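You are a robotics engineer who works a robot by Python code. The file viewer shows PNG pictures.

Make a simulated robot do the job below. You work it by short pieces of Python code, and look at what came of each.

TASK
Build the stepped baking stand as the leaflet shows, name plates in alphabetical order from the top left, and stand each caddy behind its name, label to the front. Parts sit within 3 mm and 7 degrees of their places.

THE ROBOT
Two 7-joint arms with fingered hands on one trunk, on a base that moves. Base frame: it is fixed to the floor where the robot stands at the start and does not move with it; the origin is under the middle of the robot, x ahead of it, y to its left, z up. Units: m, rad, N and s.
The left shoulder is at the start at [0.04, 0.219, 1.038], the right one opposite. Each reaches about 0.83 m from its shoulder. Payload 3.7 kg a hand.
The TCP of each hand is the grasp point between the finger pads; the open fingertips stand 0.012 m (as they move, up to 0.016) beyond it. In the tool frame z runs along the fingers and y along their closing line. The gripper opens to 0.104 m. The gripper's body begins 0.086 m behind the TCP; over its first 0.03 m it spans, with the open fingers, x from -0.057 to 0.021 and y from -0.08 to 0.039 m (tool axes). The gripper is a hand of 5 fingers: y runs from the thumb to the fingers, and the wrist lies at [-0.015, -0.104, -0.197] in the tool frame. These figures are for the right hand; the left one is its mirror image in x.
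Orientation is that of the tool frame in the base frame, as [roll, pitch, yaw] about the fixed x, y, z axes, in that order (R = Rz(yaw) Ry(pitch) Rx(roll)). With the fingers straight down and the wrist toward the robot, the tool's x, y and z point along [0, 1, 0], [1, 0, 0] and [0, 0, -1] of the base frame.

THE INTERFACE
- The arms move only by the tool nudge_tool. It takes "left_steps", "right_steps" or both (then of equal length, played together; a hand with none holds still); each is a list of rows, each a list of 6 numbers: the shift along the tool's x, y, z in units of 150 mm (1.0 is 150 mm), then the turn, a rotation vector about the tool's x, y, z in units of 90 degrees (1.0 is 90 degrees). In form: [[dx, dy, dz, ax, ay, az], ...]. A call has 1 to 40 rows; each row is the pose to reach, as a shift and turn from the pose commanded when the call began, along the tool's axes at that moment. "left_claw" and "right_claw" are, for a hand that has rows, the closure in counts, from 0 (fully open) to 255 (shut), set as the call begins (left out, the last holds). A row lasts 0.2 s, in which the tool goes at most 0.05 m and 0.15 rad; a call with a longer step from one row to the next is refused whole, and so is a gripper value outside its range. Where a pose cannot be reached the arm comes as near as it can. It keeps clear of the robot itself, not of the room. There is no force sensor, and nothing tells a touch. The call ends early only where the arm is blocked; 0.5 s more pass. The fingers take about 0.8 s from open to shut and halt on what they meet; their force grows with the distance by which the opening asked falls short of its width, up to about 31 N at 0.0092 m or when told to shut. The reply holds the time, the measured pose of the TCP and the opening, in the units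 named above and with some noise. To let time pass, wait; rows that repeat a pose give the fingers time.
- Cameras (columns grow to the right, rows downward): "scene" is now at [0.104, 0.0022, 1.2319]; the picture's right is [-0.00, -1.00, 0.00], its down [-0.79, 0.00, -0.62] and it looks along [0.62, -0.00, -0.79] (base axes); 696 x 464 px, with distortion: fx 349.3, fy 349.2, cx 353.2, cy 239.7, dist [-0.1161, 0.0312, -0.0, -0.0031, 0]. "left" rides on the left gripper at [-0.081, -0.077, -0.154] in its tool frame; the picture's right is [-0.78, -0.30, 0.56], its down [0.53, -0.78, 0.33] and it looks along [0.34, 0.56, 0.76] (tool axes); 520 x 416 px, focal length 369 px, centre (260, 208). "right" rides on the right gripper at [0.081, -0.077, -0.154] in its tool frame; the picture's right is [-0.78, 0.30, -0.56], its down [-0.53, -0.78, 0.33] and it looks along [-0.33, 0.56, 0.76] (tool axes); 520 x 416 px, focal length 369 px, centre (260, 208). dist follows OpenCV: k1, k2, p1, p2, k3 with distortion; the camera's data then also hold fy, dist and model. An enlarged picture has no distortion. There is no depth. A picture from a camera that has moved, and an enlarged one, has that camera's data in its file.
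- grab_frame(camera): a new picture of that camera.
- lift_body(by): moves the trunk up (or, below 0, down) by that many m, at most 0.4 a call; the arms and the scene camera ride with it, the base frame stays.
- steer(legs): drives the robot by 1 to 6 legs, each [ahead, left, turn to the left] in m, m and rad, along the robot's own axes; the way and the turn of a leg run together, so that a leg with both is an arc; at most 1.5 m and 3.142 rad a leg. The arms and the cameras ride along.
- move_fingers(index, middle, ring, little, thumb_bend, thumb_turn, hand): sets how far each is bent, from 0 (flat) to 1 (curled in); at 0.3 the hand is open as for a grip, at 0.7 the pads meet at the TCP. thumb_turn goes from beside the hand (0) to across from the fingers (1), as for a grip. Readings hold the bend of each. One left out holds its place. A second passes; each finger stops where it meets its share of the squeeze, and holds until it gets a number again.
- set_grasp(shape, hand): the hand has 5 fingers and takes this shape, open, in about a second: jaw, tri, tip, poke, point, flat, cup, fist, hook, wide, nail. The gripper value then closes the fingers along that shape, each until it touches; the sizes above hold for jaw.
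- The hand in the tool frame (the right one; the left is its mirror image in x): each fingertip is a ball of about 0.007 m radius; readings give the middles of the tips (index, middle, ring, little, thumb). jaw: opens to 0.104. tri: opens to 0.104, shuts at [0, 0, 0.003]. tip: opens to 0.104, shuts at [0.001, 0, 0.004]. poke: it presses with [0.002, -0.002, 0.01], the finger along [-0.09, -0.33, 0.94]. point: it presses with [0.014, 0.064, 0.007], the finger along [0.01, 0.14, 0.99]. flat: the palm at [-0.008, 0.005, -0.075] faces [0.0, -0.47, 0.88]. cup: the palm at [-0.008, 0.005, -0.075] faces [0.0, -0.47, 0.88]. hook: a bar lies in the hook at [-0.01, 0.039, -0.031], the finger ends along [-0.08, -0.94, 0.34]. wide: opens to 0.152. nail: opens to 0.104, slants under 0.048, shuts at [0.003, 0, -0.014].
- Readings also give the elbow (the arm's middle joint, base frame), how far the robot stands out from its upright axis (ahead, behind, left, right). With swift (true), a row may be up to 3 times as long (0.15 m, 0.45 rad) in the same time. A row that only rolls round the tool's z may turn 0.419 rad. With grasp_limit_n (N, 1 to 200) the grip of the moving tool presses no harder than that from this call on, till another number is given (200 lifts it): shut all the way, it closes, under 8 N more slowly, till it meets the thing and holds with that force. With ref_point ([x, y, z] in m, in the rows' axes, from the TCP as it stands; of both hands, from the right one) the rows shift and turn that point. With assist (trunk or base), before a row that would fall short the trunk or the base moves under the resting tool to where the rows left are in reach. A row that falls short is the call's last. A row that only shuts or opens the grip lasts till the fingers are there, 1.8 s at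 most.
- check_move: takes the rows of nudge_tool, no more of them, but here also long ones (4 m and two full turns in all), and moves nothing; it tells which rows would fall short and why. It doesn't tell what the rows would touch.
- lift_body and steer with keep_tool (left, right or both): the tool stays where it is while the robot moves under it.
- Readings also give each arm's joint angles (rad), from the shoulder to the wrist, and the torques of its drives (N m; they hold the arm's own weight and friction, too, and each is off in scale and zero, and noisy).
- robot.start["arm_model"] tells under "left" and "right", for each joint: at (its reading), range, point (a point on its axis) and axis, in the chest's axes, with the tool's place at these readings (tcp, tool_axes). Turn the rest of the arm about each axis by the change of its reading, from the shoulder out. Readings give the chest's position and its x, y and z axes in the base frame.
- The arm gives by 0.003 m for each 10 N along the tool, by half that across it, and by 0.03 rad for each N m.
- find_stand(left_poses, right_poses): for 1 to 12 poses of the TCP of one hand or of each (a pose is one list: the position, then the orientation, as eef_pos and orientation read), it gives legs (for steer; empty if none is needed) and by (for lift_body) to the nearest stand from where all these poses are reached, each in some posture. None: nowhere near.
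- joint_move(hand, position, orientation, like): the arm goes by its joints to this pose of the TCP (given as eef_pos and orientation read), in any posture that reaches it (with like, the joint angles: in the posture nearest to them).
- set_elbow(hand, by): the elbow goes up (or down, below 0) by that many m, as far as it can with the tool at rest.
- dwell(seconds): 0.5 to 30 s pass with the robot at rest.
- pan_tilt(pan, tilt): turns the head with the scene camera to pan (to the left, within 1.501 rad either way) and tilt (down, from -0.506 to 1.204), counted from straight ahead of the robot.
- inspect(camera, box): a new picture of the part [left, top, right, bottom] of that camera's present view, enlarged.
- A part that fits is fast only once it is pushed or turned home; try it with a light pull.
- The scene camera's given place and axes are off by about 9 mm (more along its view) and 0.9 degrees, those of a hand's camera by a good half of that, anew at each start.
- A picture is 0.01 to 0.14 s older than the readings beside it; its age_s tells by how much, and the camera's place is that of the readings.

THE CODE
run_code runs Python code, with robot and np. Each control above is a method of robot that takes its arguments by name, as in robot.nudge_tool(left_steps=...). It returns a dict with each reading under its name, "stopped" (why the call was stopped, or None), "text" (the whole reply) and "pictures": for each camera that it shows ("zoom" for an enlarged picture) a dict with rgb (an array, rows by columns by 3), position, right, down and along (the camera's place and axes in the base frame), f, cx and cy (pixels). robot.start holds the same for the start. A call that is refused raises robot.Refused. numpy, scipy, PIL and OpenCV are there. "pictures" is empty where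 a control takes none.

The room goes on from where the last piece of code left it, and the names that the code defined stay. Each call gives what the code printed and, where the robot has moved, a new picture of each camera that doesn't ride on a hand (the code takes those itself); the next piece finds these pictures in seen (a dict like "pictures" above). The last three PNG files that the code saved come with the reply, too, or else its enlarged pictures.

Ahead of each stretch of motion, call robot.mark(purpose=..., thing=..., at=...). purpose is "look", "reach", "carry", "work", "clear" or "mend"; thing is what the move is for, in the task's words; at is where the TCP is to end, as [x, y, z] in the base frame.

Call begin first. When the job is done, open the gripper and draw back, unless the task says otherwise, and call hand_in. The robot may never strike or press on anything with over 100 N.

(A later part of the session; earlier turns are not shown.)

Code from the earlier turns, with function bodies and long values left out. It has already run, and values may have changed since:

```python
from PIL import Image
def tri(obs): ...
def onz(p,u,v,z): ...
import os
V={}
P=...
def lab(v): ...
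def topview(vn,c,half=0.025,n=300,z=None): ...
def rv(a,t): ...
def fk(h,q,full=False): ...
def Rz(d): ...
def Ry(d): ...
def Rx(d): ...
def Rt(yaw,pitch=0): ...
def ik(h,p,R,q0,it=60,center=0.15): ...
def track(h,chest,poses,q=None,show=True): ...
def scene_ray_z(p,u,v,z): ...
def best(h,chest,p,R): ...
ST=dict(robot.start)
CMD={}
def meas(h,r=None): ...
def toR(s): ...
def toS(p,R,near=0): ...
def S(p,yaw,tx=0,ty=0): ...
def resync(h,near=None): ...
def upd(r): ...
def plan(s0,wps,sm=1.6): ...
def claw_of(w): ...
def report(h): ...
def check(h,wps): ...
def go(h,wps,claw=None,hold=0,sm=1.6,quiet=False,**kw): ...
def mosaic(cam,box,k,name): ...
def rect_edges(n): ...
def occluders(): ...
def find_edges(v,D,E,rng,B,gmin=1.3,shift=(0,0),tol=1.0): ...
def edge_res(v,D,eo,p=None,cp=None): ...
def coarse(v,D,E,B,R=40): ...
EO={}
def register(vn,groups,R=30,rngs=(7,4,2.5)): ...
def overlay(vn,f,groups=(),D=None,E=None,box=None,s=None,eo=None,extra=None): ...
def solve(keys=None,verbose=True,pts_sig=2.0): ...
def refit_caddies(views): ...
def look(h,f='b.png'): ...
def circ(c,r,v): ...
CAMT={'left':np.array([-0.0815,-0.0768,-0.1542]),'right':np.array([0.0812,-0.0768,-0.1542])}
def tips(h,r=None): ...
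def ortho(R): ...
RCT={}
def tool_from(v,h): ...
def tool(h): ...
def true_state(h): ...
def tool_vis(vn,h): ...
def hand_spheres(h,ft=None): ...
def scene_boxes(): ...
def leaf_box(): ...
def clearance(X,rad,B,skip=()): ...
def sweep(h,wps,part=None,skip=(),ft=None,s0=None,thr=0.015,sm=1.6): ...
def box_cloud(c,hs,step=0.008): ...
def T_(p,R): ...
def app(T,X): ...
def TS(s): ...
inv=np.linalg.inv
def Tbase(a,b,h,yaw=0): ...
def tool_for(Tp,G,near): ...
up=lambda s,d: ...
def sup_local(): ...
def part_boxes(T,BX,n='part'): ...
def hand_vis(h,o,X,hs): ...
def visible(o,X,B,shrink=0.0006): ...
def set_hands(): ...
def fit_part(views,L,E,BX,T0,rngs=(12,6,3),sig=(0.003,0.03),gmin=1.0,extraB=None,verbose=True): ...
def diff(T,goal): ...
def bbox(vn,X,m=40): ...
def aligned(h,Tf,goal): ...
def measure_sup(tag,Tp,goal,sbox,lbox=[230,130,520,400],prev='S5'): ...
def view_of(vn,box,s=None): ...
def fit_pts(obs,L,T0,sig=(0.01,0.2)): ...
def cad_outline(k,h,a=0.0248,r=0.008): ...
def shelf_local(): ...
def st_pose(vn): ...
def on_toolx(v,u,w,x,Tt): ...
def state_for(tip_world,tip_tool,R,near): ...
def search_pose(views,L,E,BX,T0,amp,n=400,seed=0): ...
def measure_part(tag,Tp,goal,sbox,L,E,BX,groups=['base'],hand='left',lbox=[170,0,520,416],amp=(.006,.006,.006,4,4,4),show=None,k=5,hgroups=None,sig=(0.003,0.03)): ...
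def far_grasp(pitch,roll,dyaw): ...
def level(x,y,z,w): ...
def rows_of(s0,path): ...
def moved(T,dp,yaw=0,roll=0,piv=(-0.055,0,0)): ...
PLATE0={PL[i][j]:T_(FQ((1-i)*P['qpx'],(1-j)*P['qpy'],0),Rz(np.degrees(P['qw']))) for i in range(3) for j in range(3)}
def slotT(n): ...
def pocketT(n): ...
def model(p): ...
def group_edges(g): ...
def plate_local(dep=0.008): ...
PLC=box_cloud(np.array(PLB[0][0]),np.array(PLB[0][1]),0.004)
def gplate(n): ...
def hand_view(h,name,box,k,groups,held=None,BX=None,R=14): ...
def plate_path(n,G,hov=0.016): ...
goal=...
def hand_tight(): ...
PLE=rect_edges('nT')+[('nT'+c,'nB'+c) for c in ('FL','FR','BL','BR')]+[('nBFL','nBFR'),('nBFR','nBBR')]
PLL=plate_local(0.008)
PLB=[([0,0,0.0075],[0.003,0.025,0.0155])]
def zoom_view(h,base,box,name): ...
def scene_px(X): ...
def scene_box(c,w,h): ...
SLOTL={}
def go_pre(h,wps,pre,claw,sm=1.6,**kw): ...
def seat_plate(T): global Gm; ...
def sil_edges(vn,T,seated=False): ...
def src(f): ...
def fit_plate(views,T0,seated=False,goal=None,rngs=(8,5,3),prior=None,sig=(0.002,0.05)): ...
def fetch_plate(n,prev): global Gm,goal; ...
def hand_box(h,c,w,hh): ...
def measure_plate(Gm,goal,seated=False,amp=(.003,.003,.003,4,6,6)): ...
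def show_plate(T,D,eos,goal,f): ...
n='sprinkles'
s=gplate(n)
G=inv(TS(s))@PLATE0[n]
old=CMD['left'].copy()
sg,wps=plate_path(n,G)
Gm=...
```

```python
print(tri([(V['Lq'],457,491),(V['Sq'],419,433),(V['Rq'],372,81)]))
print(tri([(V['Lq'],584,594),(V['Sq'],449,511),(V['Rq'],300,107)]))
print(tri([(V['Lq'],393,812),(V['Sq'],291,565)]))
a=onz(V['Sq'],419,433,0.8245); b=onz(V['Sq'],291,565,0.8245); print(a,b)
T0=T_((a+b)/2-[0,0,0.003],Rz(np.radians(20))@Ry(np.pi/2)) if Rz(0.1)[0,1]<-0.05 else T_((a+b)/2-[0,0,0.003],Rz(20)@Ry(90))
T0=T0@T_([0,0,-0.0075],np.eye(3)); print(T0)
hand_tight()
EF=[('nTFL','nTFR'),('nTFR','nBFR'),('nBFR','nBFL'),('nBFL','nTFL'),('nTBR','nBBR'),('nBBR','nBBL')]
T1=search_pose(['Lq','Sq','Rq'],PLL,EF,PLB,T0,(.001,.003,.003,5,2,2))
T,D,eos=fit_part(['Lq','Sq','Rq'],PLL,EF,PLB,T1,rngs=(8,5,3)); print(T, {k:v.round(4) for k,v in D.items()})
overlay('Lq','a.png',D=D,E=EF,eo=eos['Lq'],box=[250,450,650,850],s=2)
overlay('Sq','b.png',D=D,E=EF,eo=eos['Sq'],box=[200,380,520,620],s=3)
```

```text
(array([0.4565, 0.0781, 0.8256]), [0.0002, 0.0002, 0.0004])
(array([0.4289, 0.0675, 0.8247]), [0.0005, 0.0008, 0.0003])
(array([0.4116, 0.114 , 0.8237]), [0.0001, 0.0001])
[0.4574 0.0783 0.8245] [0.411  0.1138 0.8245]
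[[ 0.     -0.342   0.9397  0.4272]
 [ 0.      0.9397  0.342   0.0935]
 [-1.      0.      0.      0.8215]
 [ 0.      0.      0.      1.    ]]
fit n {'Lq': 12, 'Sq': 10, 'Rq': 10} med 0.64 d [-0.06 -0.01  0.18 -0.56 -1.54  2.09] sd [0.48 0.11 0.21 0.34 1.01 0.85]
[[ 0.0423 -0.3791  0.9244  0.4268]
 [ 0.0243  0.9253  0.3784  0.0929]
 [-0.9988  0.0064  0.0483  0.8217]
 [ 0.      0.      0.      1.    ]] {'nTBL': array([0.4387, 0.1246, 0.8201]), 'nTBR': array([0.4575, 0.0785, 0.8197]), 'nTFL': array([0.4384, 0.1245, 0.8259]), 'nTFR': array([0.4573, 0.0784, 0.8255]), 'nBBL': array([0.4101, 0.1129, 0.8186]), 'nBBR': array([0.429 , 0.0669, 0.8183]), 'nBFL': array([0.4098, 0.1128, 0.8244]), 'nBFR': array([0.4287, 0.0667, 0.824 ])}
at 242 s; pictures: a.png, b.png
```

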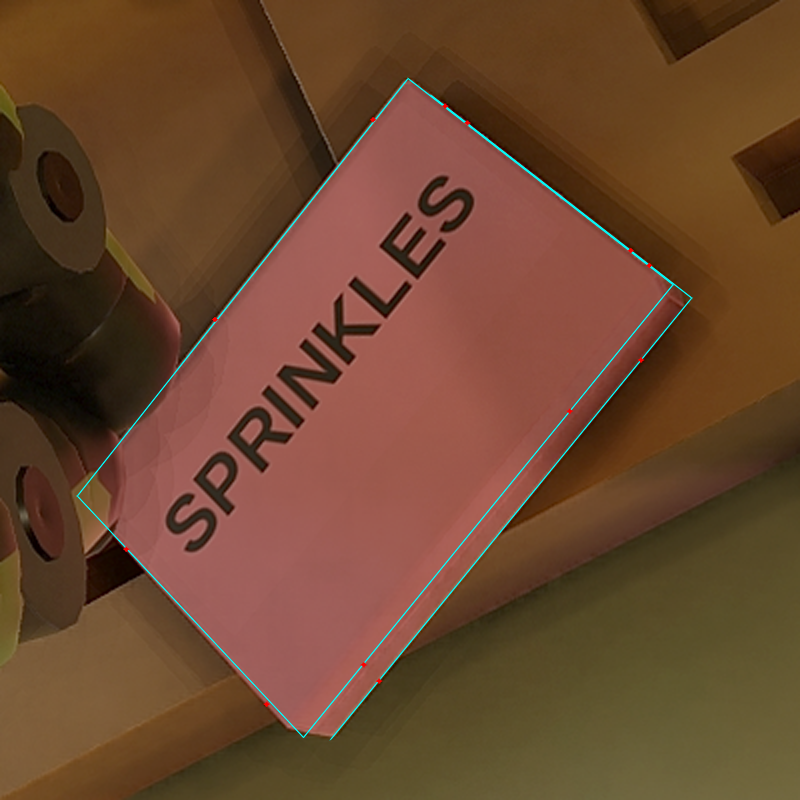

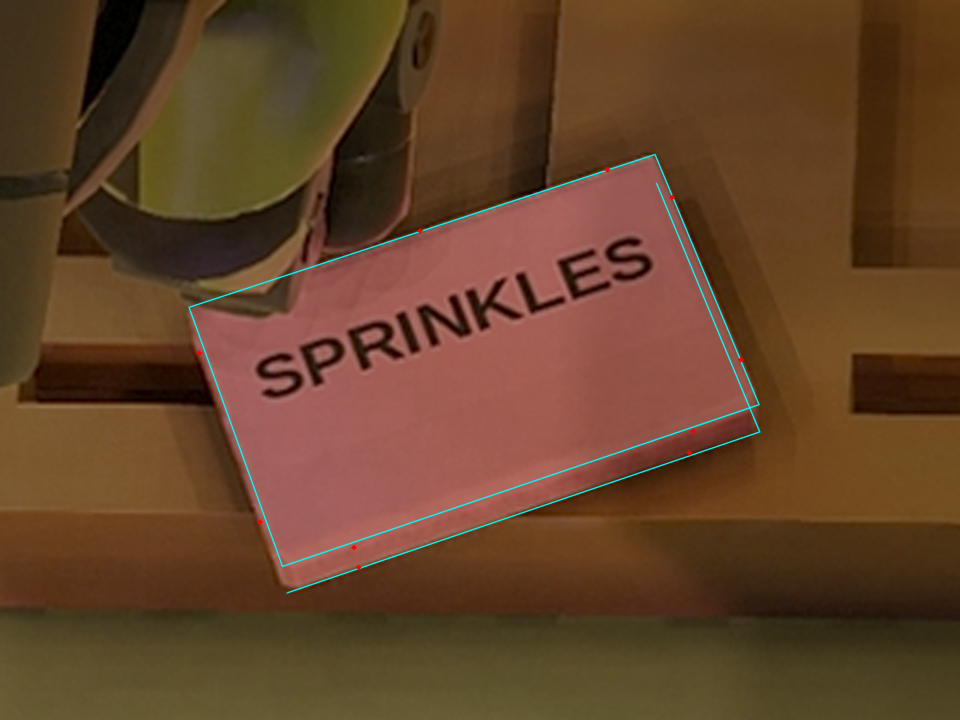

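```python
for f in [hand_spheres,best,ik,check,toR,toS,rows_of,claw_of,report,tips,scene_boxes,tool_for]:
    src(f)
print(list(scene_boxes().keys()))
for k in ('base','shM0','shM1','prack','setcoconut0'):
    if k in scene_boxes(): print(k,scene_boxes()[k])
print([ (j['range']) for j in robot.start['arm_model']['left']['joints']] if 'joints' in robot.start['arm_model']['left'] else robot.start['arm_model']['left'])
```

```text
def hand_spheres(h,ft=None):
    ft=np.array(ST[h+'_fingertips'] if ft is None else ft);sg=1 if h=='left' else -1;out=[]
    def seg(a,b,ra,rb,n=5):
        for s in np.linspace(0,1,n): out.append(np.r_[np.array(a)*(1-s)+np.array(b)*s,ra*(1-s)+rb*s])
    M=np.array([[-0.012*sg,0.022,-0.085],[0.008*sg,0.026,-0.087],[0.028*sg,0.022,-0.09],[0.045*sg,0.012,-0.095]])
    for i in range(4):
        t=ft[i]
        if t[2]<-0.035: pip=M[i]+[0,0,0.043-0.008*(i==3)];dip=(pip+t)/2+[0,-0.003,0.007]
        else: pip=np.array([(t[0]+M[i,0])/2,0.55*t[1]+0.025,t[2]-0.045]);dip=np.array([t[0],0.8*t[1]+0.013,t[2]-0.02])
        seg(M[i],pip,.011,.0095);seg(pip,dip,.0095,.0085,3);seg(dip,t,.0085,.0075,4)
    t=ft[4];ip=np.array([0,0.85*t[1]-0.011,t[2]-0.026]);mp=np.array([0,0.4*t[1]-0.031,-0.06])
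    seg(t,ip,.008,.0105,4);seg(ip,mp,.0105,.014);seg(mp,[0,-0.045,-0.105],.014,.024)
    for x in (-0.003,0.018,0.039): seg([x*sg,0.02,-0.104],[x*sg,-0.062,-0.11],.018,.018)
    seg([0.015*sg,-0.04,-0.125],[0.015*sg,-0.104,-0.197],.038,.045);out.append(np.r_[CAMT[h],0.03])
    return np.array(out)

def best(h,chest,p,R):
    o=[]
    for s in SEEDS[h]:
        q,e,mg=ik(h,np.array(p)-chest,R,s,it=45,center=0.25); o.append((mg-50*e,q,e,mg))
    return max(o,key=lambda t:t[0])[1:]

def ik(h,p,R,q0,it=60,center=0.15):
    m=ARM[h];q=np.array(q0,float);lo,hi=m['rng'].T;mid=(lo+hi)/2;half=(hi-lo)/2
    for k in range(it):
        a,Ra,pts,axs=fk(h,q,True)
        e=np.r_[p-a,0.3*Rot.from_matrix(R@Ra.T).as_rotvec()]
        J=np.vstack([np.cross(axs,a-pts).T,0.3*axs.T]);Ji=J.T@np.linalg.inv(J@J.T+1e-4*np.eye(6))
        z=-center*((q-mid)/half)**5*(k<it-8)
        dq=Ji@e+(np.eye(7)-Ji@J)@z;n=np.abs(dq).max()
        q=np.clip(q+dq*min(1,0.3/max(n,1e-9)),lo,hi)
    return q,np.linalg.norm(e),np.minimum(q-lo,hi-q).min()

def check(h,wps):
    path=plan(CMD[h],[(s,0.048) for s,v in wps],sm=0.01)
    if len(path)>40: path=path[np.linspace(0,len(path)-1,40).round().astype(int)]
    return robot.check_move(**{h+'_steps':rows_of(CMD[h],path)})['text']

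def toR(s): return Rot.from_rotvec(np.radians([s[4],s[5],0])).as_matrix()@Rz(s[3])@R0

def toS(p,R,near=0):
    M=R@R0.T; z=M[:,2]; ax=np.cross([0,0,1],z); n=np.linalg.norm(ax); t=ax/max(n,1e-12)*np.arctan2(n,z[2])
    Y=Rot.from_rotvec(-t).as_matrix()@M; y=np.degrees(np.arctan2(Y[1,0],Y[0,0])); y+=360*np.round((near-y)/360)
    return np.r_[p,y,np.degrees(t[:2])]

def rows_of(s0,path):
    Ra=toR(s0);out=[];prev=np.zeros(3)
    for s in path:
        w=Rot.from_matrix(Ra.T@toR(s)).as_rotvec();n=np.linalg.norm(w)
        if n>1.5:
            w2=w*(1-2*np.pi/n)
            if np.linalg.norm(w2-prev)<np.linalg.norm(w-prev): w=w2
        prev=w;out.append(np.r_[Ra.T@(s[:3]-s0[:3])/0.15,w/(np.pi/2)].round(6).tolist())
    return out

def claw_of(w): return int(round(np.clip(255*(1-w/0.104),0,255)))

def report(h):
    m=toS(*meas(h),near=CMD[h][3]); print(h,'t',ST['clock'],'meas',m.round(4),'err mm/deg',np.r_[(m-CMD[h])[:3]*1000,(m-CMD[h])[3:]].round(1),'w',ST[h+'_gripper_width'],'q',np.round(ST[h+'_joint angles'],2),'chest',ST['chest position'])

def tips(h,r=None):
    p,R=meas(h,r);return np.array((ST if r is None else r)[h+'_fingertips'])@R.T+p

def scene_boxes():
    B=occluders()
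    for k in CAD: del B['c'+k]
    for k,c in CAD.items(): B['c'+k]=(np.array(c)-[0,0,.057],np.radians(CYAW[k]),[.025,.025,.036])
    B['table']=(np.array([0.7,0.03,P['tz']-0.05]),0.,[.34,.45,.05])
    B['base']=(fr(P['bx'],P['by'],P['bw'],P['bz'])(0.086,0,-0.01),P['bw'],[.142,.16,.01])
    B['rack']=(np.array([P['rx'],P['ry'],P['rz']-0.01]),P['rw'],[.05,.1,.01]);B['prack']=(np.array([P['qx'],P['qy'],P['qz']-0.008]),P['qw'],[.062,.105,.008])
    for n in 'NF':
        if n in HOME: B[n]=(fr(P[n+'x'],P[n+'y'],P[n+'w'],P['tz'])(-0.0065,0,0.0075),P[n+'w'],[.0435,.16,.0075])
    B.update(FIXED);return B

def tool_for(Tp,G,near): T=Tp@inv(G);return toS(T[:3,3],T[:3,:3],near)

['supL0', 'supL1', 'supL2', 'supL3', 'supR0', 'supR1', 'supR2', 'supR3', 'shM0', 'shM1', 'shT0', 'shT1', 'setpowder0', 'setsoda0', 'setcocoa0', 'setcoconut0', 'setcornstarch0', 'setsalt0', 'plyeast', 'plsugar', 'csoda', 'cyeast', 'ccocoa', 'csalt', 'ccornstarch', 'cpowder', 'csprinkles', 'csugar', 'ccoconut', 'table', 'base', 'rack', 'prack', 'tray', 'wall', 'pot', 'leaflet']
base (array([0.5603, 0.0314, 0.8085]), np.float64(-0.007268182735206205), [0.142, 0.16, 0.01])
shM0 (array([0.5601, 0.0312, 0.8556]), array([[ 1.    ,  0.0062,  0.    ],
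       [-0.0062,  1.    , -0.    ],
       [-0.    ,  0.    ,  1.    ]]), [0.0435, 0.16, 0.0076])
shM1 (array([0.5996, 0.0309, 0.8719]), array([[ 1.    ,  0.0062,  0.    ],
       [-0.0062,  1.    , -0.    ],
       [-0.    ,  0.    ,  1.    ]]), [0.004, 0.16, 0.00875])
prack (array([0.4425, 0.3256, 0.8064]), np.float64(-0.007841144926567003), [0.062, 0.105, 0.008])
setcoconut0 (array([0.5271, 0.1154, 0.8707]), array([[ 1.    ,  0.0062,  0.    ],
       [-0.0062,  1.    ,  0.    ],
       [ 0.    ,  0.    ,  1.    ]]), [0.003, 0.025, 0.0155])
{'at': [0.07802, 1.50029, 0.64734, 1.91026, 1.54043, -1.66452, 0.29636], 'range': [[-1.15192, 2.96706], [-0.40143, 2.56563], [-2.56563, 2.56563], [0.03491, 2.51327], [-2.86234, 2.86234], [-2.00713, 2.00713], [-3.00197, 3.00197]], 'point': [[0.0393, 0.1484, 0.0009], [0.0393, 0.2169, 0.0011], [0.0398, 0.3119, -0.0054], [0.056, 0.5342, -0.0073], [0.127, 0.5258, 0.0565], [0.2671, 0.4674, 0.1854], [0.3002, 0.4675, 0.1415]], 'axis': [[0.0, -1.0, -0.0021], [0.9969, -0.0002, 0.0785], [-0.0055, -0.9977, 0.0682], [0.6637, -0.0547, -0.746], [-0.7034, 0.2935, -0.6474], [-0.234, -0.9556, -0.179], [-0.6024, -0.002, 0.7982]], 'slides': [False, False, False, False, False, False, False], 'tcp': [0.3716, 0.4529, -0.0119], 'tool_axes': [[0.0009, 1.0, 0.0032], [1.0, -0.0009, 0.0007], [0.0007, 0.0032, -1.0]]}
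at 242 s; pictures: none, as the robot has not moved
```

```python
Tlie=T_(np.array([0.4337,0.0957,0.8215]),Rz(22)@Ry(90))@T_([0,0,-0.0075],np.eye(3))
def Gend(beta,zp=0.0135,xp=-0.0017):
    b=np.radians(beta); z=np.array([np.sin(b),0,-np.cos(b)]); y=np.array([0,-1.,0]); x=np.cross(y,z)
    return T_(np.array([xp,0,zp])-0.0035*z-0.001*x*0,np.c_[x,y,z])   # tool in plate frame
def lie(psi,c): return T_(np.array([c[0],c[1],0.8215]),Rz(psi)@Ry(90))@T_([0,0,-0.0135],np.eye(3))
ftt=lambda w:np.array([[-0.001,w/2+0.007,0.0035],[0.01,-0.005,-0.055],[0.028,-0.005,-0.055],[0.043,-0.005,-0.06],[0,-w/2-0.007,0.003]])
chest=np.array(ST['chest position']); q0=np.array(ST['left_joint angles'])
def follow(h,states,q0,chest,n=8):
    q=q0.copy(); out=[]
    for a,b in zip(states[:-1],states[1:]):
        w=(0,9)
        for t in np.linspace(0,1,n+1)[1:]:
            s=a*(1-t)+b*t; q,e,mg=ik(h,s[:3]-chest,toR(s),q,it=25,center=0.05); w=(max(w[0],e),min(w[1],mg))
        out.append((round(w[0],4),round(w[1],2),q.round(2).tolist()))
    return out
for psi in (55,70,85):
  for al in (25,35):
    Tl=lie(psi,(0.4335,0.128)); Tg=Tl@Gend(90-al); sg=toS(Tg[:3,3],Tg[:3,:3],-30); Tf=slotT('sprinkles')@Gend(90-al); sf=toS(Tf[:3,3],Tf[:3,:3],-90)
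    print(psi,al,sg.round(3),sf.round(3))
    sweep('left',[(sg,0.01)],s0=up(sg,0.04),ft=ftt(0.062),thr=0.012,skip=('base',)); 
    hs=hand_spheres('left',ftt(0.062)); X=hs[:,:3]@toR(sg).T+sg[:3]; print('  low z of rest',np.sort((X[:,2]-hs[:,3])[12:48])[:1], end=' ')
    s1=S([0.4337,0.0957,0.827],22); s2=S([0.43,0.124,0.827],psi)
    for o in follow('left',[CMD['left'],s1,s2,up(sg,0.03),sg,up(sf,0.05),sf],q0,chest): print('   ',o)
sweep('left',[(sf,0.01)],s0=up(sf,0.04),ft=ftt(0.062),thr=0.02)
```

```text
55 25 [  0.434   0.129   0.826 -35.    -20.479  14.339] [  0.43    0.116   0.833 -90.416  -0.472 -64.998]
hand 6 rows: {}
  low z of rest [0.8459]     (np.float64(0.0), np.float64(0.26), [1.28, 0.36, -1.72, 1.98, 0.64, -1.75, 2.03])
    (np.float64(0.0), np.float64(0.13), [1.41, 0.26, -1.83, 1.84, 1.0, -1.88, 2.58])
    (np.float64(0.0), np.float64(0.25), [1.29, 0.92, -1.66, 1.94, 1.37, -0.59, 0.56])
    (np.float64(0.0), np.float64(0.57), [1.03, 0.89, -1.41, 1.9, 1.3, -0.67, 0.48])
    (np.float64(0.0), np.float64(0.18), [0.7, 0.91, -1.38, 2.34, -0.22, -0.74, -0.11])
    (np.float64(0.0), np.float64(0.19), [0.49, 0.86, -1.28, 2.21, -0.35, -0.62, -0.12])
55 35 [  0.435   0.13    0.826 -35.    -28.67   20.075] [  0.43    0.116   0.834 -90.416  -0.4   -54.999]
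hand 6 rows: {'shM0': (np.float64(11.3), 6.0)}
  low z of rest [0.8357]     (np.float64(0.0), np.float64(0.26), [1.28, 0.36, -1.72, 1.98, 0.64, -1.75, 2.03])
    (np.float64(0.0), np.float64(0.13), [1.41, 0.26, -1.83, 1.84, 1.0, -1.88, 2.58])
    (np.float64(0.0), np.float64(0.27), [1.18, 0.93, -1.55, 1.85, 1.72, -0.57, 0.26])
    (np.float64(0.0), np.float64(0.67), [0.93, 0.89, -1.3, 1.79, 1.61, -0.66, 0.21])
    (np.float64(0.0), np.float64(0.17), [0.76, 0.9, -1.3, 2.34, 0.16, -0.79, -0.24])
    (np.float64(0.0), np.float64(0.18), [0.58, 0.86, -1.24, 2.23, 0.04, -0.68, -0.28])
70 25 [  0.434   0.129   0.826 -20.    -23.492   8.551] [  0.43    0.116   0.833 -90.416  -0.472 -64.998]
hand 6 rows: {}
  low z of rest [0.8459]     (np.float64(0.0), np.float64(0.26), [1.28, 0.36, -1.72, 1.98, 0.64, -1.75, 2.03])
    (np.float64(0.0), np.float64(0.1), [1.44, 0.2, -1.85, 1.72, 1.17, -1.9, 2.79])
    (np.float64(0.0), np.float64(0.22), [1.28, 0.94, -1.68, 2.08, 0.89, -0.66, 1.19])
    (np.float64(0.0), np.float64(0.44), [1.0, 0.92, -1.44, 2.03, 0.85, -0.71, 1.06])
    (np.float64(0.0), np.float64(0.18), [0.85, 0.92, -1.55, 2.34, -0.29, -0.77, 0.03])
    (np.float64(0.0), np.float64(0.19), [0.59, 0.87, -1.39, 2.21, -0.41, -0.65, -0.02])
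70 35 [  0.434   0.13    0.826 -20.    -32.889  11.971] [  0.43    0.116   0.834 -90.416  -0.4   -54.999]
hand 6 rows: {}
  low z of rest [0.8357]     (np.float64(0.0), np.float64(0.26), [1.28, 0.36, -1.72, 1.98, 0.64, -1.75, 2.03])
    (np.float64(0.0), np.float64(0.1), [1.44, 0.2, -1.85, 1.72, 1.17, -1.9, 2.79])
    (np.float64(0.0), np.float64(0.23), [1.24, 0.99, -1.68, 2.01, 1.1, -0.45, 1.03])
    (np.float64(0.0), np.float64(0.51), [0.97, 0.96, -1.44, 1.96, 1.09, -0.51, 0.9])
    (np.float64(0.0), np.float64(0.17), [0.96, 0.92, -1.53, 2.34, 0.07, -0.77, -0.05])
    (np.float64(0.0), np.float64(0.18), [0.7, 0.88, -1.39, 2.23, -0.03, -0.68, -0.14])
85 25 [  0.434   0.129   0.826  -5.    -24.905   2.179] [  0.43    0.116   0.833 -90.416  -0.472 -64.998]
hand 6 rows: {}
  low z of rest [0.8459]     (np.float64(0.0), np.float64(0.26), [1.28, 0.36, -1.72, 1.98, 0.64, -1.75, 2.03])
    (np.float64(0.0), np.float64(0.03), [1.47, 0.15, -1.87, 1.6, 1.35, -1.89, 2.97])
    (np.float64(0.0), np.float64(0.15), [1.25, 0.92, -1.68, 2.18, 0.57, -0.87, 1.66])
    (np.float64(0.0), np.float64(0.33), [0.93, 0.89, -1.41, 2.13, 0.52, -0.91, 1.49])
    (np.float64(0.0), np.float64(0.18), [0.95, 0.92, -1.66, 2.34, -0.33, -0.79, 0.13])
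    (np.float64(0.0), np.float64(0.19), [0.64, 0.88, -1.45, 2.21, -0.43, -0.66, 0.04])
85 35 [  0.434   0.13    0.826  -5.    -34.867   3.05 ] [  0.43    0.116   0.834 -90.416  -0.4   -54.999]
hand 6 rows: {}
  low z of rest [0.8357]     (np.float64(0.0), np.float64(0.26), [1.28, 0.36, -1.72, 1.98, 0.64, -1.75, 2.03])
    (np.float64(0.0), np.float64(0.03), [1.47, 0.15, -1.87, 1.6, 1.35, -1.89, 2.97])
    (np.float64(0.0), np.float64(0.15), [1.14, 1.0, -1.62, 2.15, 0.55, -0.65, 1.67])
    (np.float64(0.0), np.float64(0.37), [0.85, 0.96, -1.36, 2.09, 0.55, -0.67, 1.51])
    (np.float64(0.0), np.float64(0.17), [1.11, 0.92, -1.69, 2.34, -0.0, -0.77, 0.09])
    (np.float64(0.0), np.float64(0.18), [0.78, 0.89, -1.48, 2.23, -0.08, -0.68, -0.05])
hand 6 rows: {'base': (np.float64(5.2), 6.0)}
at 242 s; pictures: none, as the robot has not moved
```

```python
s1=S([0.4337,0.0957,0.8267],22)
robot.mark(purpose='mend',thing='name plate SPRINKLES',at=s1[:3].round(4).tolist())
r=go('left',[(up(s1,0.032),0.02)],sm=1.0)
r=upd(robot.set_grasp(shape='tip',hand='left')); print(r['left_fingertips'])
r=go('left',[(up(s1,0.018),0.004)],claw=claw_of(0.044),sm=1.0); print(r['left_fingertips'],r['left_gripper_width']); print(tips('left').round(4))
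hand_view('left','Lq',[120,100,520,416],2,['base','M'],Tlie,PLB,R=12); print(tool_vis('Lq','left')[0])
hand_view('right','Rq',[40,0,300,160],4,['base','M'],R=24)
Image.fromarray(V['Lq']['rgb']).save('a.png')
```

```text
left t 243.2 meas [ 0.4336  0.0959  0.8579 22.1278 -0.056   0.1376] err mm/deg [-0.1  0.2 -0.8  0.1 -0.1  0.1] w 0.0009 q [ 1.36  0.35 -1.71  2.01  0.74 -1.78  2.05] chest [0.0101, 0.0497, 1.1561]
[[-0.0005, 0.0562, 0.0033], [0.0087, -0.0052, -0.0439], [0.025, -0.0075, -0.0584], [0.0358, -0.0078, -0.0644], [0.0004, -0.058, 0.0019]]
left t 245.6 meas [ 0.4339  0.0952  0.8438 22.0135  0.0291  0.2338] err mm/deg [ 0.2 -0.5 -0.9  0.   0.   0.2] w 0.0444 q [ 1.36  0.35 -1.74  2.    0.72 -1.75  2.06] chest [0.0111, 0.0518, 1.1555]
[[-0.0012, 0.0284, 0.003], [0.0101, -0.0046, -0.0467], [0.0247, -0.0063, -0.0551], [0.0369, -0.0083, -0.0619], [0.0007, -0.0303, 0.0039]] 0.0444
[[0.4607 0.1047 0.8407]
 [0.426  0.1028 0.8905]
 [0.419  0.1157 0.899 ]
 [0.4126 0.1263 0.9058]
 [0.4055 0.0845 0.84  ]]
Lq shift [ 2 -2] n 40 med 0.18 off [-0.6 -0.3 -1.1  2.   1.9 -1. ]
[0.4341 0.0946 0.8449]
Rq shift [-2 -3] n 74 med 0.18 off [-0.9  0.6  0.7 -0.9 -0.5  0.9]
at 246 s; pictures: scene, a.png
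```

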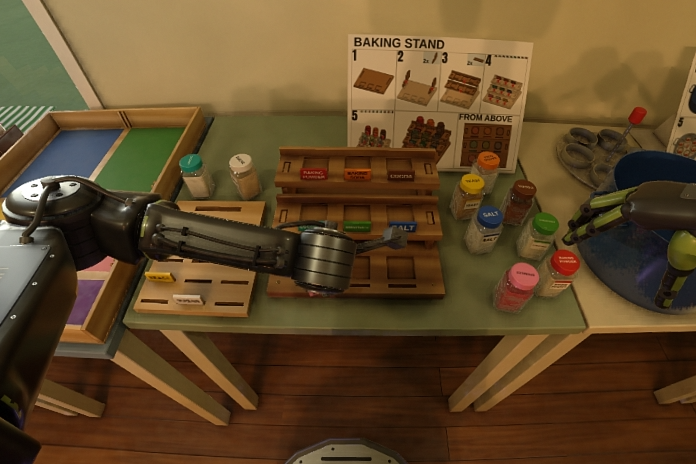

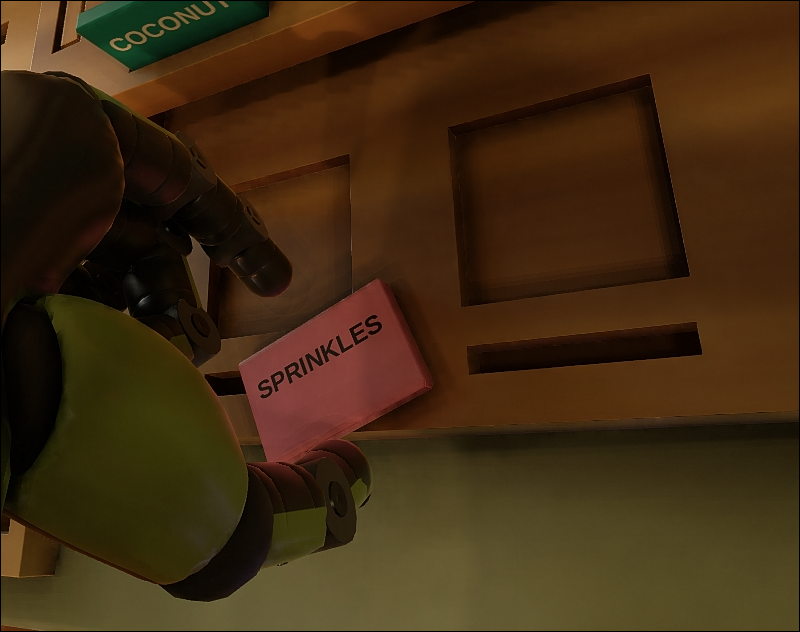

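```python
s1=S([0.4341,0.0966,0.8268],22)
r=go('left',[(s1,0.006)],sm=1.0); print(tips('left')[[0,4]].round(4))
r=go('left',[],claw=255,hold=1,grasp_limit_n=5); print(np.array(r['left_fingertips'])[[0,4]],tips('left')[[0,4]].round(4))
hand_view('left','Lq',[120,100,520,416],2,['base','M'],Tlie,PLB,R=12); print(tool_vis('Lq','left')[0])
zoom_view('left','Lq',[200,210,360,338],'Lz'); Image.fromarray(V['Lz']['rgb']).resize((1040,832)).save('a.png')
Image.fromarray(robot.inspect(camera='right',box=[70,0,170,80])['pictures']['zoom']['rgb']).save('b.png')
```

```text
left t 246.9 meas [ 0.4333  0.0952  0.8261 21.8987 -0.0768  0.191 ] err mm/deg [-0.8 -1.4 -0.7 -0.1 -0.1  0.2] w 0.0455 q [ 1.32  0.35 -1.77  1.98  0.68 -1.72  2.07] chest [0.0111, 0.0518, 1.1555]
[[0.4602 0.1048 0.8224]
 [0.4049 0.0845 0.8223]]
left t 248.2 meas [ 0.4332  0.0954  0.8263 21.8987 -0.0768  0.191 ] err mm/deg [-0.9 -1.2 -0.5 -0.1 -0.1  0.2] w 0.03 q [ 1.33  0.35 -1.77  1.98  0.68 -1.72  2.07] chest [0.011, 0.0517, 1.1555]
[[-0.0008  0.0212  0.0044]
 [-0.0006 -0.0238  0.0027]] [[0.4532 0.1026 0.8218]
 [0.4113 0.086  0.8237]]
Lq shift [2 3] n 30 med 0.15 off [-0.7 -1.3 -0.2 -0.3  0.7 -0.5]
[0.4343 0.0954 0.8272]
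at 248 s; pictures: scene, a.png, b.png
```

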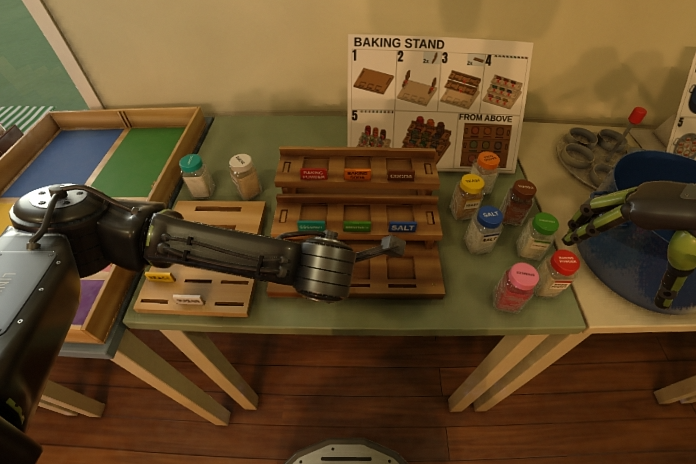

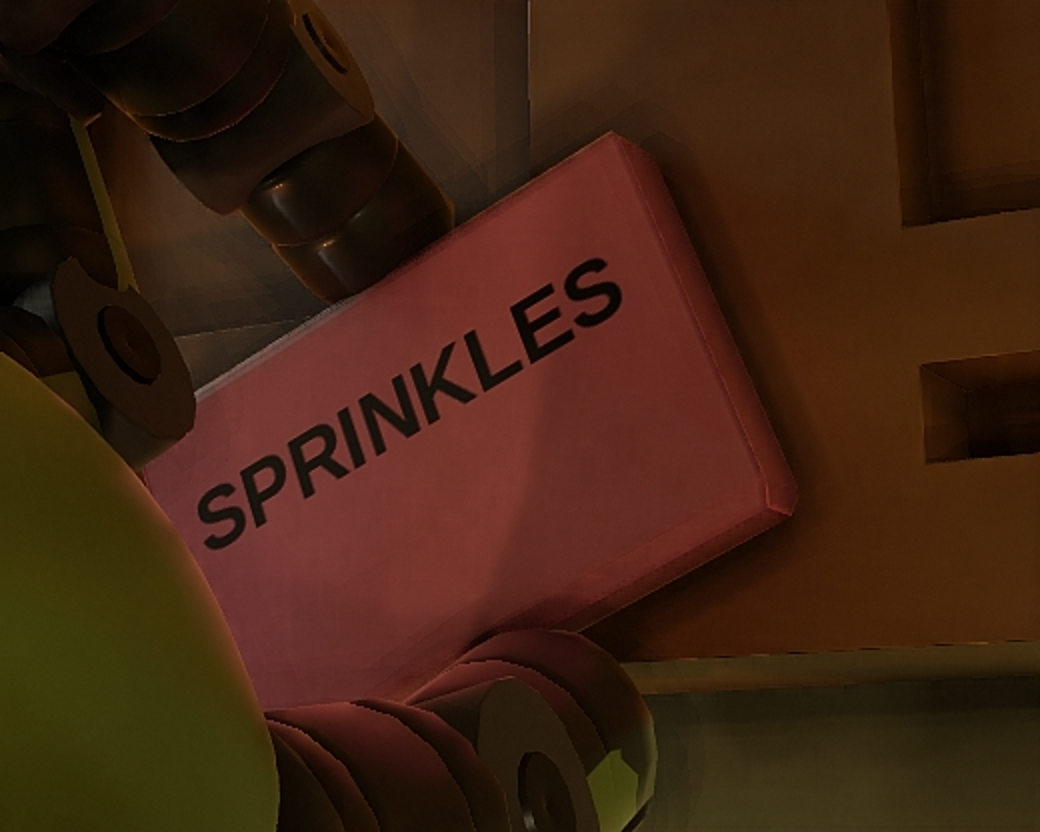

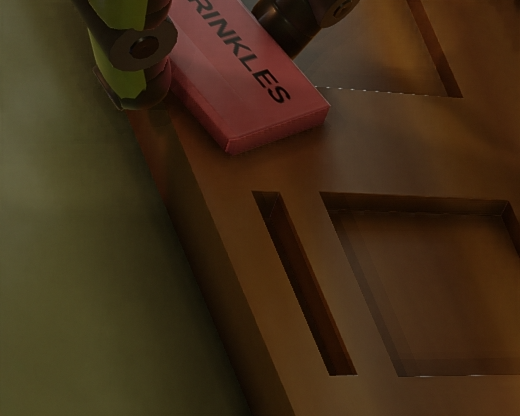

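```python
c=CMD['left'].copy(); s2=S([0.4300,0.1240,0.8302],50)
print(check('left',[(up(c,0.009),0.004),(up(s2,0.006),0.012),(s2,0.004)])[:200])
robot.mark(purpose='mend',thing='name plate SPRINKLES',at=s2[:3].round(4).tolist())
r=go('left',[(up(c,0.009),0.005),(up(s2,0.006),0.012),(s2,0.004)],sm=1.0); print(np.array(r['left_fingertips'])[[0,4]],tips('left')[[0,4]].round(4))
hand_view('left','Lq',[120,60,520,416],2,['base','M'],lie(50,(0.4335,0.128)),PLB,R=12); print(tool_vis('Lq','left')[0])
Image.fromarray(V['Lq']['rgb']).save('a.png')
```

```text
every row is in reach
left fingertips at the last pose, as now bent (base frame): [[0.445, 0.14, 0.826], [0.421, 0.127, 0.879], [0.407, 0.135, 0.887], [0.397, 0.142, 0.893], [0.416, 0.106, 0.827]]
left t 251.1 meas [ 0.4298  0.1241  0.8306 50.3171  0.4596 -0.3069] err mm/deg [-0.2  0.1  0.4  0.3  0.5 -0.3] w 0.0306 q [ 1.43  0.26 -1.85  1.88  0.98 -1.86  2.53] chest [0.0108, 0.0514, 1.155]
[[-0.0008  0.0206  0.0033]
 [ 0.0004 -0.0223  0.0031]] [[0.4436 0.1395 0.8275]
 [0.4153 0.1072 0.8273]]
Lq shift [-3 -3] n 32 med 0.21 off [-0.2 -0.9 -1.8 -0.8  1.4  0.1]
[0.4303 0.1231 0.8322]
at 251 s; pictures: scene, a.png
```

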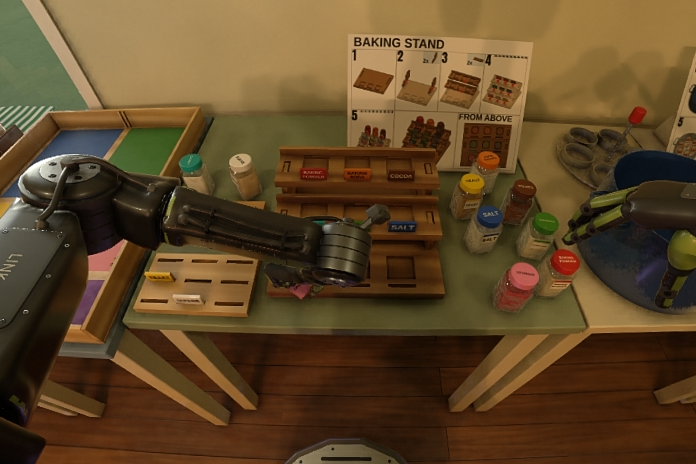

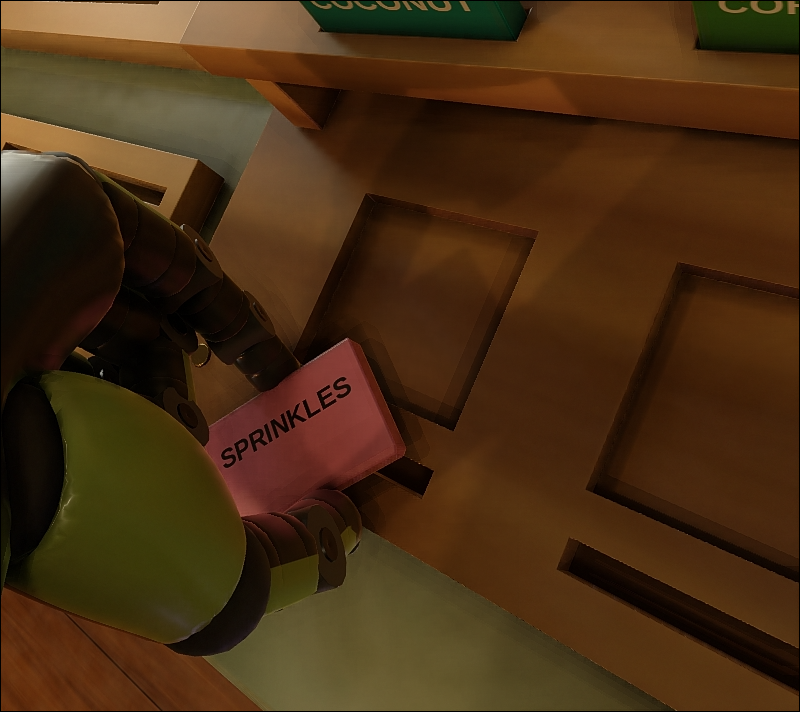

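```python
r=go('left',[(up(s2,-0.002),0.003)],sm=0.3)
c=CMD['left'].copy()
go_pre('left',[(up(c,0.003),0.004)],2,claw_of(0.042),sm=0.3)
Tl=lie(50,(0.4335,0.128)); Tg=Tl@Gend(60); sg=toS(Tg[:3,3],Tg[:3,:3],-30); print(sg)
m=(c+sg)/2; m[2]=0.865
wps=[(up(c,0.026),0.015),(m,0.03),(up(sg,0.024),0.03)]
sweep('left',wps,ft=ftt(0.062),thr=0.012); t=check('left',wps); print(t[:200])
if t.startswith('every'):
    robot.mark(purpose='mend',thing='name plate SPRINKLES',at=sg[:3].round(4).tolist())
    r=go('left',wps,claw=claw_of(0.063)); print(np.array(r['left_fingertips'])[[0,4]],tips('left')[[0,4]].round(4))
    for k in ('Lq','Rq','Sq'):
        for i in range(6): P[f'{k}_{i}']=0.
    hand_view('left','Lq',[60,60,520,416],2,['base','M'],Tl,PLB,R=12); print(tool_vis('Lq','left')[0])
    mosaic('scene',[262,200,452,328],6,'Sq'); register('Sq',['base','M'],R=12); EO.pop('Sq')
    Image.fromarray(V['Lq']['rgb']).save('a.png'); Image.fromarray(V['Sq']['rgb']).save('b.png')
```

```text
left t 251.5 meas [ 0.4303  0.1239  0.8304 50.3176  0.3864 -0.395 ] err mm/deg [ 0.3 -0.1  2.2  0.3  0.4 -0.4] w 0.0303 q [ 1.43  0.26 -1.85  1.87  0.97 -1.86  2.53] chest [0.0107, 0.0514, 1.155]
left t 253.8 meas [ 0.4297  0.1237  0.8306 50.2021  0.4443 -0.1464] err mm/deg [-0.3 -0.3 -0.6  0.2  0.4 -0.1] w 0.0437 q [ 1.43  0.26 -1.85  1.87  0.98 -1.86  2.53] chest [0.0102, 0.0512, 1.1559]
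[  0.4346   0.1293   0.8262 -40.     -22.9813  19.2836]
hand 15 rows: {'base': (np.float64(1.7), 0.0)}
every row is in reach
left fingertips at the last pose, as now bent (base frame): [[0.458, 0.108, 0.847], [0.455, 0.158, 0.896], [0.465, 0.173, 0.892], [0.473, 0.184, 0.892], [0.413, 0.146, 0.848]]
left t 257.3 meas [  0.4353   0.1295   0.8496 -39.9254 -23.2317  19.199 ] err mm/deg [ 0.7  0.2 -0.6  0.1 -0.3 -0.1] w 0.0639 q [ 1.46  0.87 -1.9   1.84  1.84 -0.45  0.16] chest [0.0098, 0.0516, 1.1535]
[[-0.0001  0.0397  0.0045]
 [-0.0002 -0.0391  0.0029]] [[0.4643 0.1022 0.8459]
 [0.4043 0.1533 0.8471]]
Lq shift [2 1] n 56 med 0.16 off [ 0.   0.  -0.8  1.3 -2.4 -1.2]
[0.4354 0.1298 0.8504]
Sq shift [0 0] n 86 med 0.35 off [ 1.6 -1.5  0.1 -2.4 -2.5 -0.3]
at 257 s; pictures: scene, a.png, b.png
```

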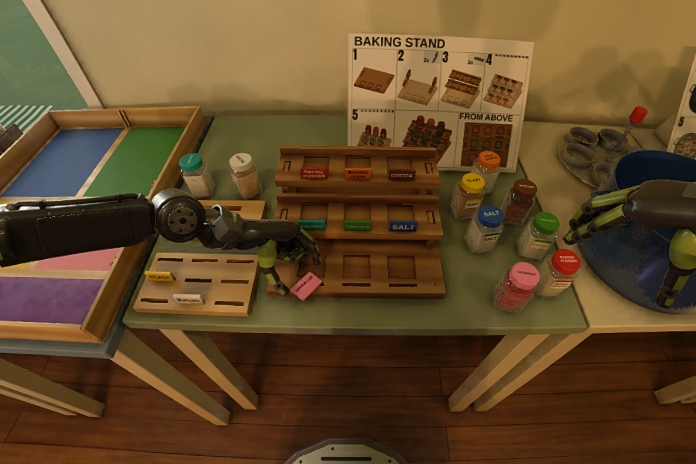

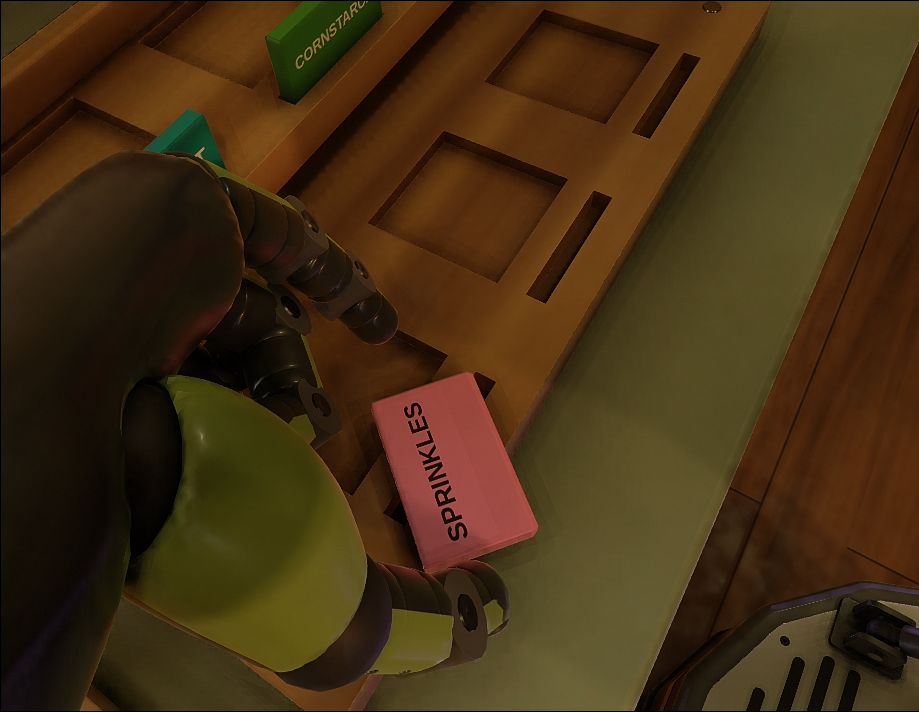

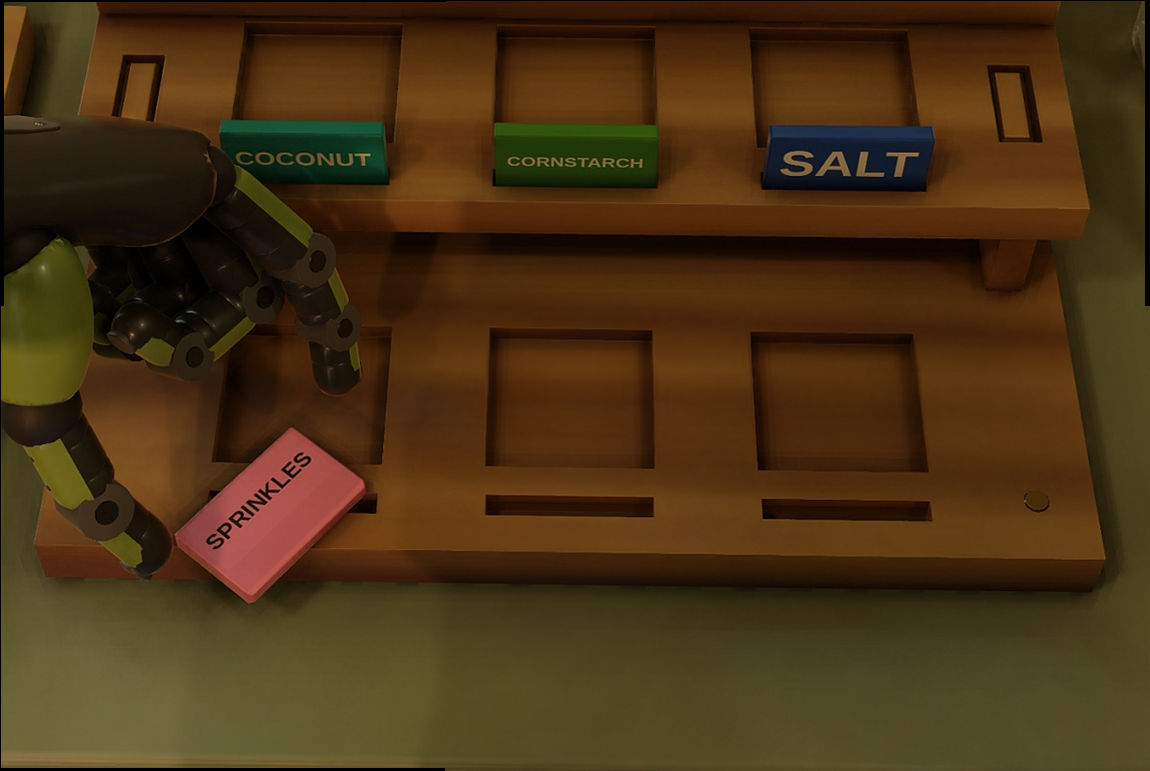

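```python
hand_tight()
EF=[('nTFL','nTFR'),('nTFR','nBFR'),('nBFL','nTFL'),('nTBL','nBBL'),('nBBR','nBBL')]
T1=search_pose(['Lq','Sq'],PLL,EF,PLB,Tl,(.0005,.003,.003,5,1,1))
T,D,eos=fit_part(['Lq','Sq'],PLL,EF,PLB,T1,rngs=(6,4,3),sig=(0.002,0.02)); print(T.round(4), {k:v.round(4) for k,v in D.items()})
overlay('Lq','a.png',D=D,E=EF,eo=eos['Lq'],box=[320,330,620,630],s=2)
psi=np.degrees(np.arctan2(T[1,2],T[0,2])); pc=app(T,[0,0,0.0135]); print(psi,pc)
Tl=lie(psi,pc[:2]); Tg=Tl@Gend(60); sg=toS(Tg[:3,3],Tg[:3,:3],-30); print(sg, app(Tg,[[0,.032,.0037],[0,-.032,.0033],[0,.039,.0037]]).round(4))
```

```text
fit n {'Lq': 8, 'Sq': 10} med 0.3 d [ 0.57 -0.77 -0.2  -0.44  0.    0.04] sd [0.68 0.24 0.2  0.42 1.   0.68]
[[ 0.0102 -0.7704  0.6375  0.4246]
 [-0.0072  0.6375  0.7704  0.1163]
 [-0.9999 -0.0125  0.001   0.8212]
 [ 0.      0.      0.      1.    ]] {'nTBL': array([0.42  , 0.1498, 0.818 ]), 'nTBR': array([0.4584, 0.1181, 0.8186]), 'nTFL': array([0.42  , 0.1499, 0.8238]), 'nTFR': array([0.4583, 0.1181, 0.8244]), 'nBBL': array([0.4003, 0.126 , 0.8179]), 'nBBR': array([0.4387, 0.0943, 0.8186]), 'nBFL': array([0.4003, 0.1261, 0.8237]), 'nBFR': array([0.4386, 0.0943, 0.8244])}
50.39247437212586 [0.4332 0.1267 0.8212]
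[  0.4343   0.1281   0.8262 -39.6075 -23.1129  19.1258] [[0.4578 0.1063 0.823 ]
 [0.4086 0.1472 0.8234]
 [0.4632 0.1018 0.823 ]]
at 257 s; pictures: a.png
```

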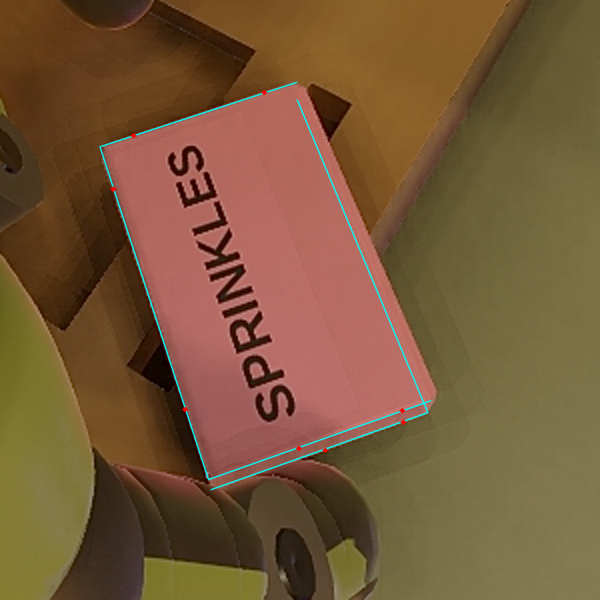

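```python
s=sg.copy(); s[:3]+=[-0.0006,-0.0003,-0.0008]
robot.mark(purpose='mend',thing='name plate SPRINKLES',at=s[:3].round(4).tolist())
r=go('left',[(up(s,0.008),0.009),(s,0.005)],sm=1.0); print(tips('left')[[0,4]].round(4))
r=go('left',[],claw=255,hold=2,grasp_limit_n=5); print(np.array(r['left_fingertips'])[[0,4]],tips('left')[[0,4]].round(4))
hand_view('left','Lq',[60,60,520,416],2,['base','M'],Tl,PLB,R=12); print(tool_vis('Lq','left')[0])
zoom_view('left','Lq',[180,200,360,344],'Lz'); Image.fromarray(V['Lz']['rgb']).resize((1040,832)).save('a.png')
Image.fromarray(robot.inspect(camera='scene',box=[270,250,345,310])['pictures']['zoom']['rgb']).save('b.png')
```

```text
left t 258.6 meas [  0.4343   0.1293   0.8255 -39.3987 -23.264   19.0686] err mm/deg [ 0.6  1.5  0.1  0.2 -0.2 -0.1] w 0.0639 q [ 1.4   0.85 -1.9   1.81  1.81 -0.4   0.15] chest [0.0099, 0.0515, 1.1535]
[[0.4635 0.1023 0.8217]
 [0.4031 0.1529 0.8231]]
left t 260.1 meas [  0.4345   0.1293   0.8256 -39.5245 -23.2771  18.9629] err mm/deg [ 0.8  1.5  0.2  0.1 -0.2 -0.2] w 0.046 q [ 1.4   0.85 -1.9   1.81  1.81 -0.4   0.15] chest [0.0099, 0.0516, 1.1535]
[[ 0.      0.0288  0.0039]
 [ 0.001  -0.0319  0.0035]] [[0.4555 0.1095 0.8223]
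 [0.4093 0.1489 0.822 ]]
Lq shift [-2  2] n 54 med 0.21 off [ 0.  -1.4 -0.4 -1.6  1.5 -4.3]
[0.4344 0.1284 0.8265]
at 260 s; pictures: scene, a.png, b.png
```

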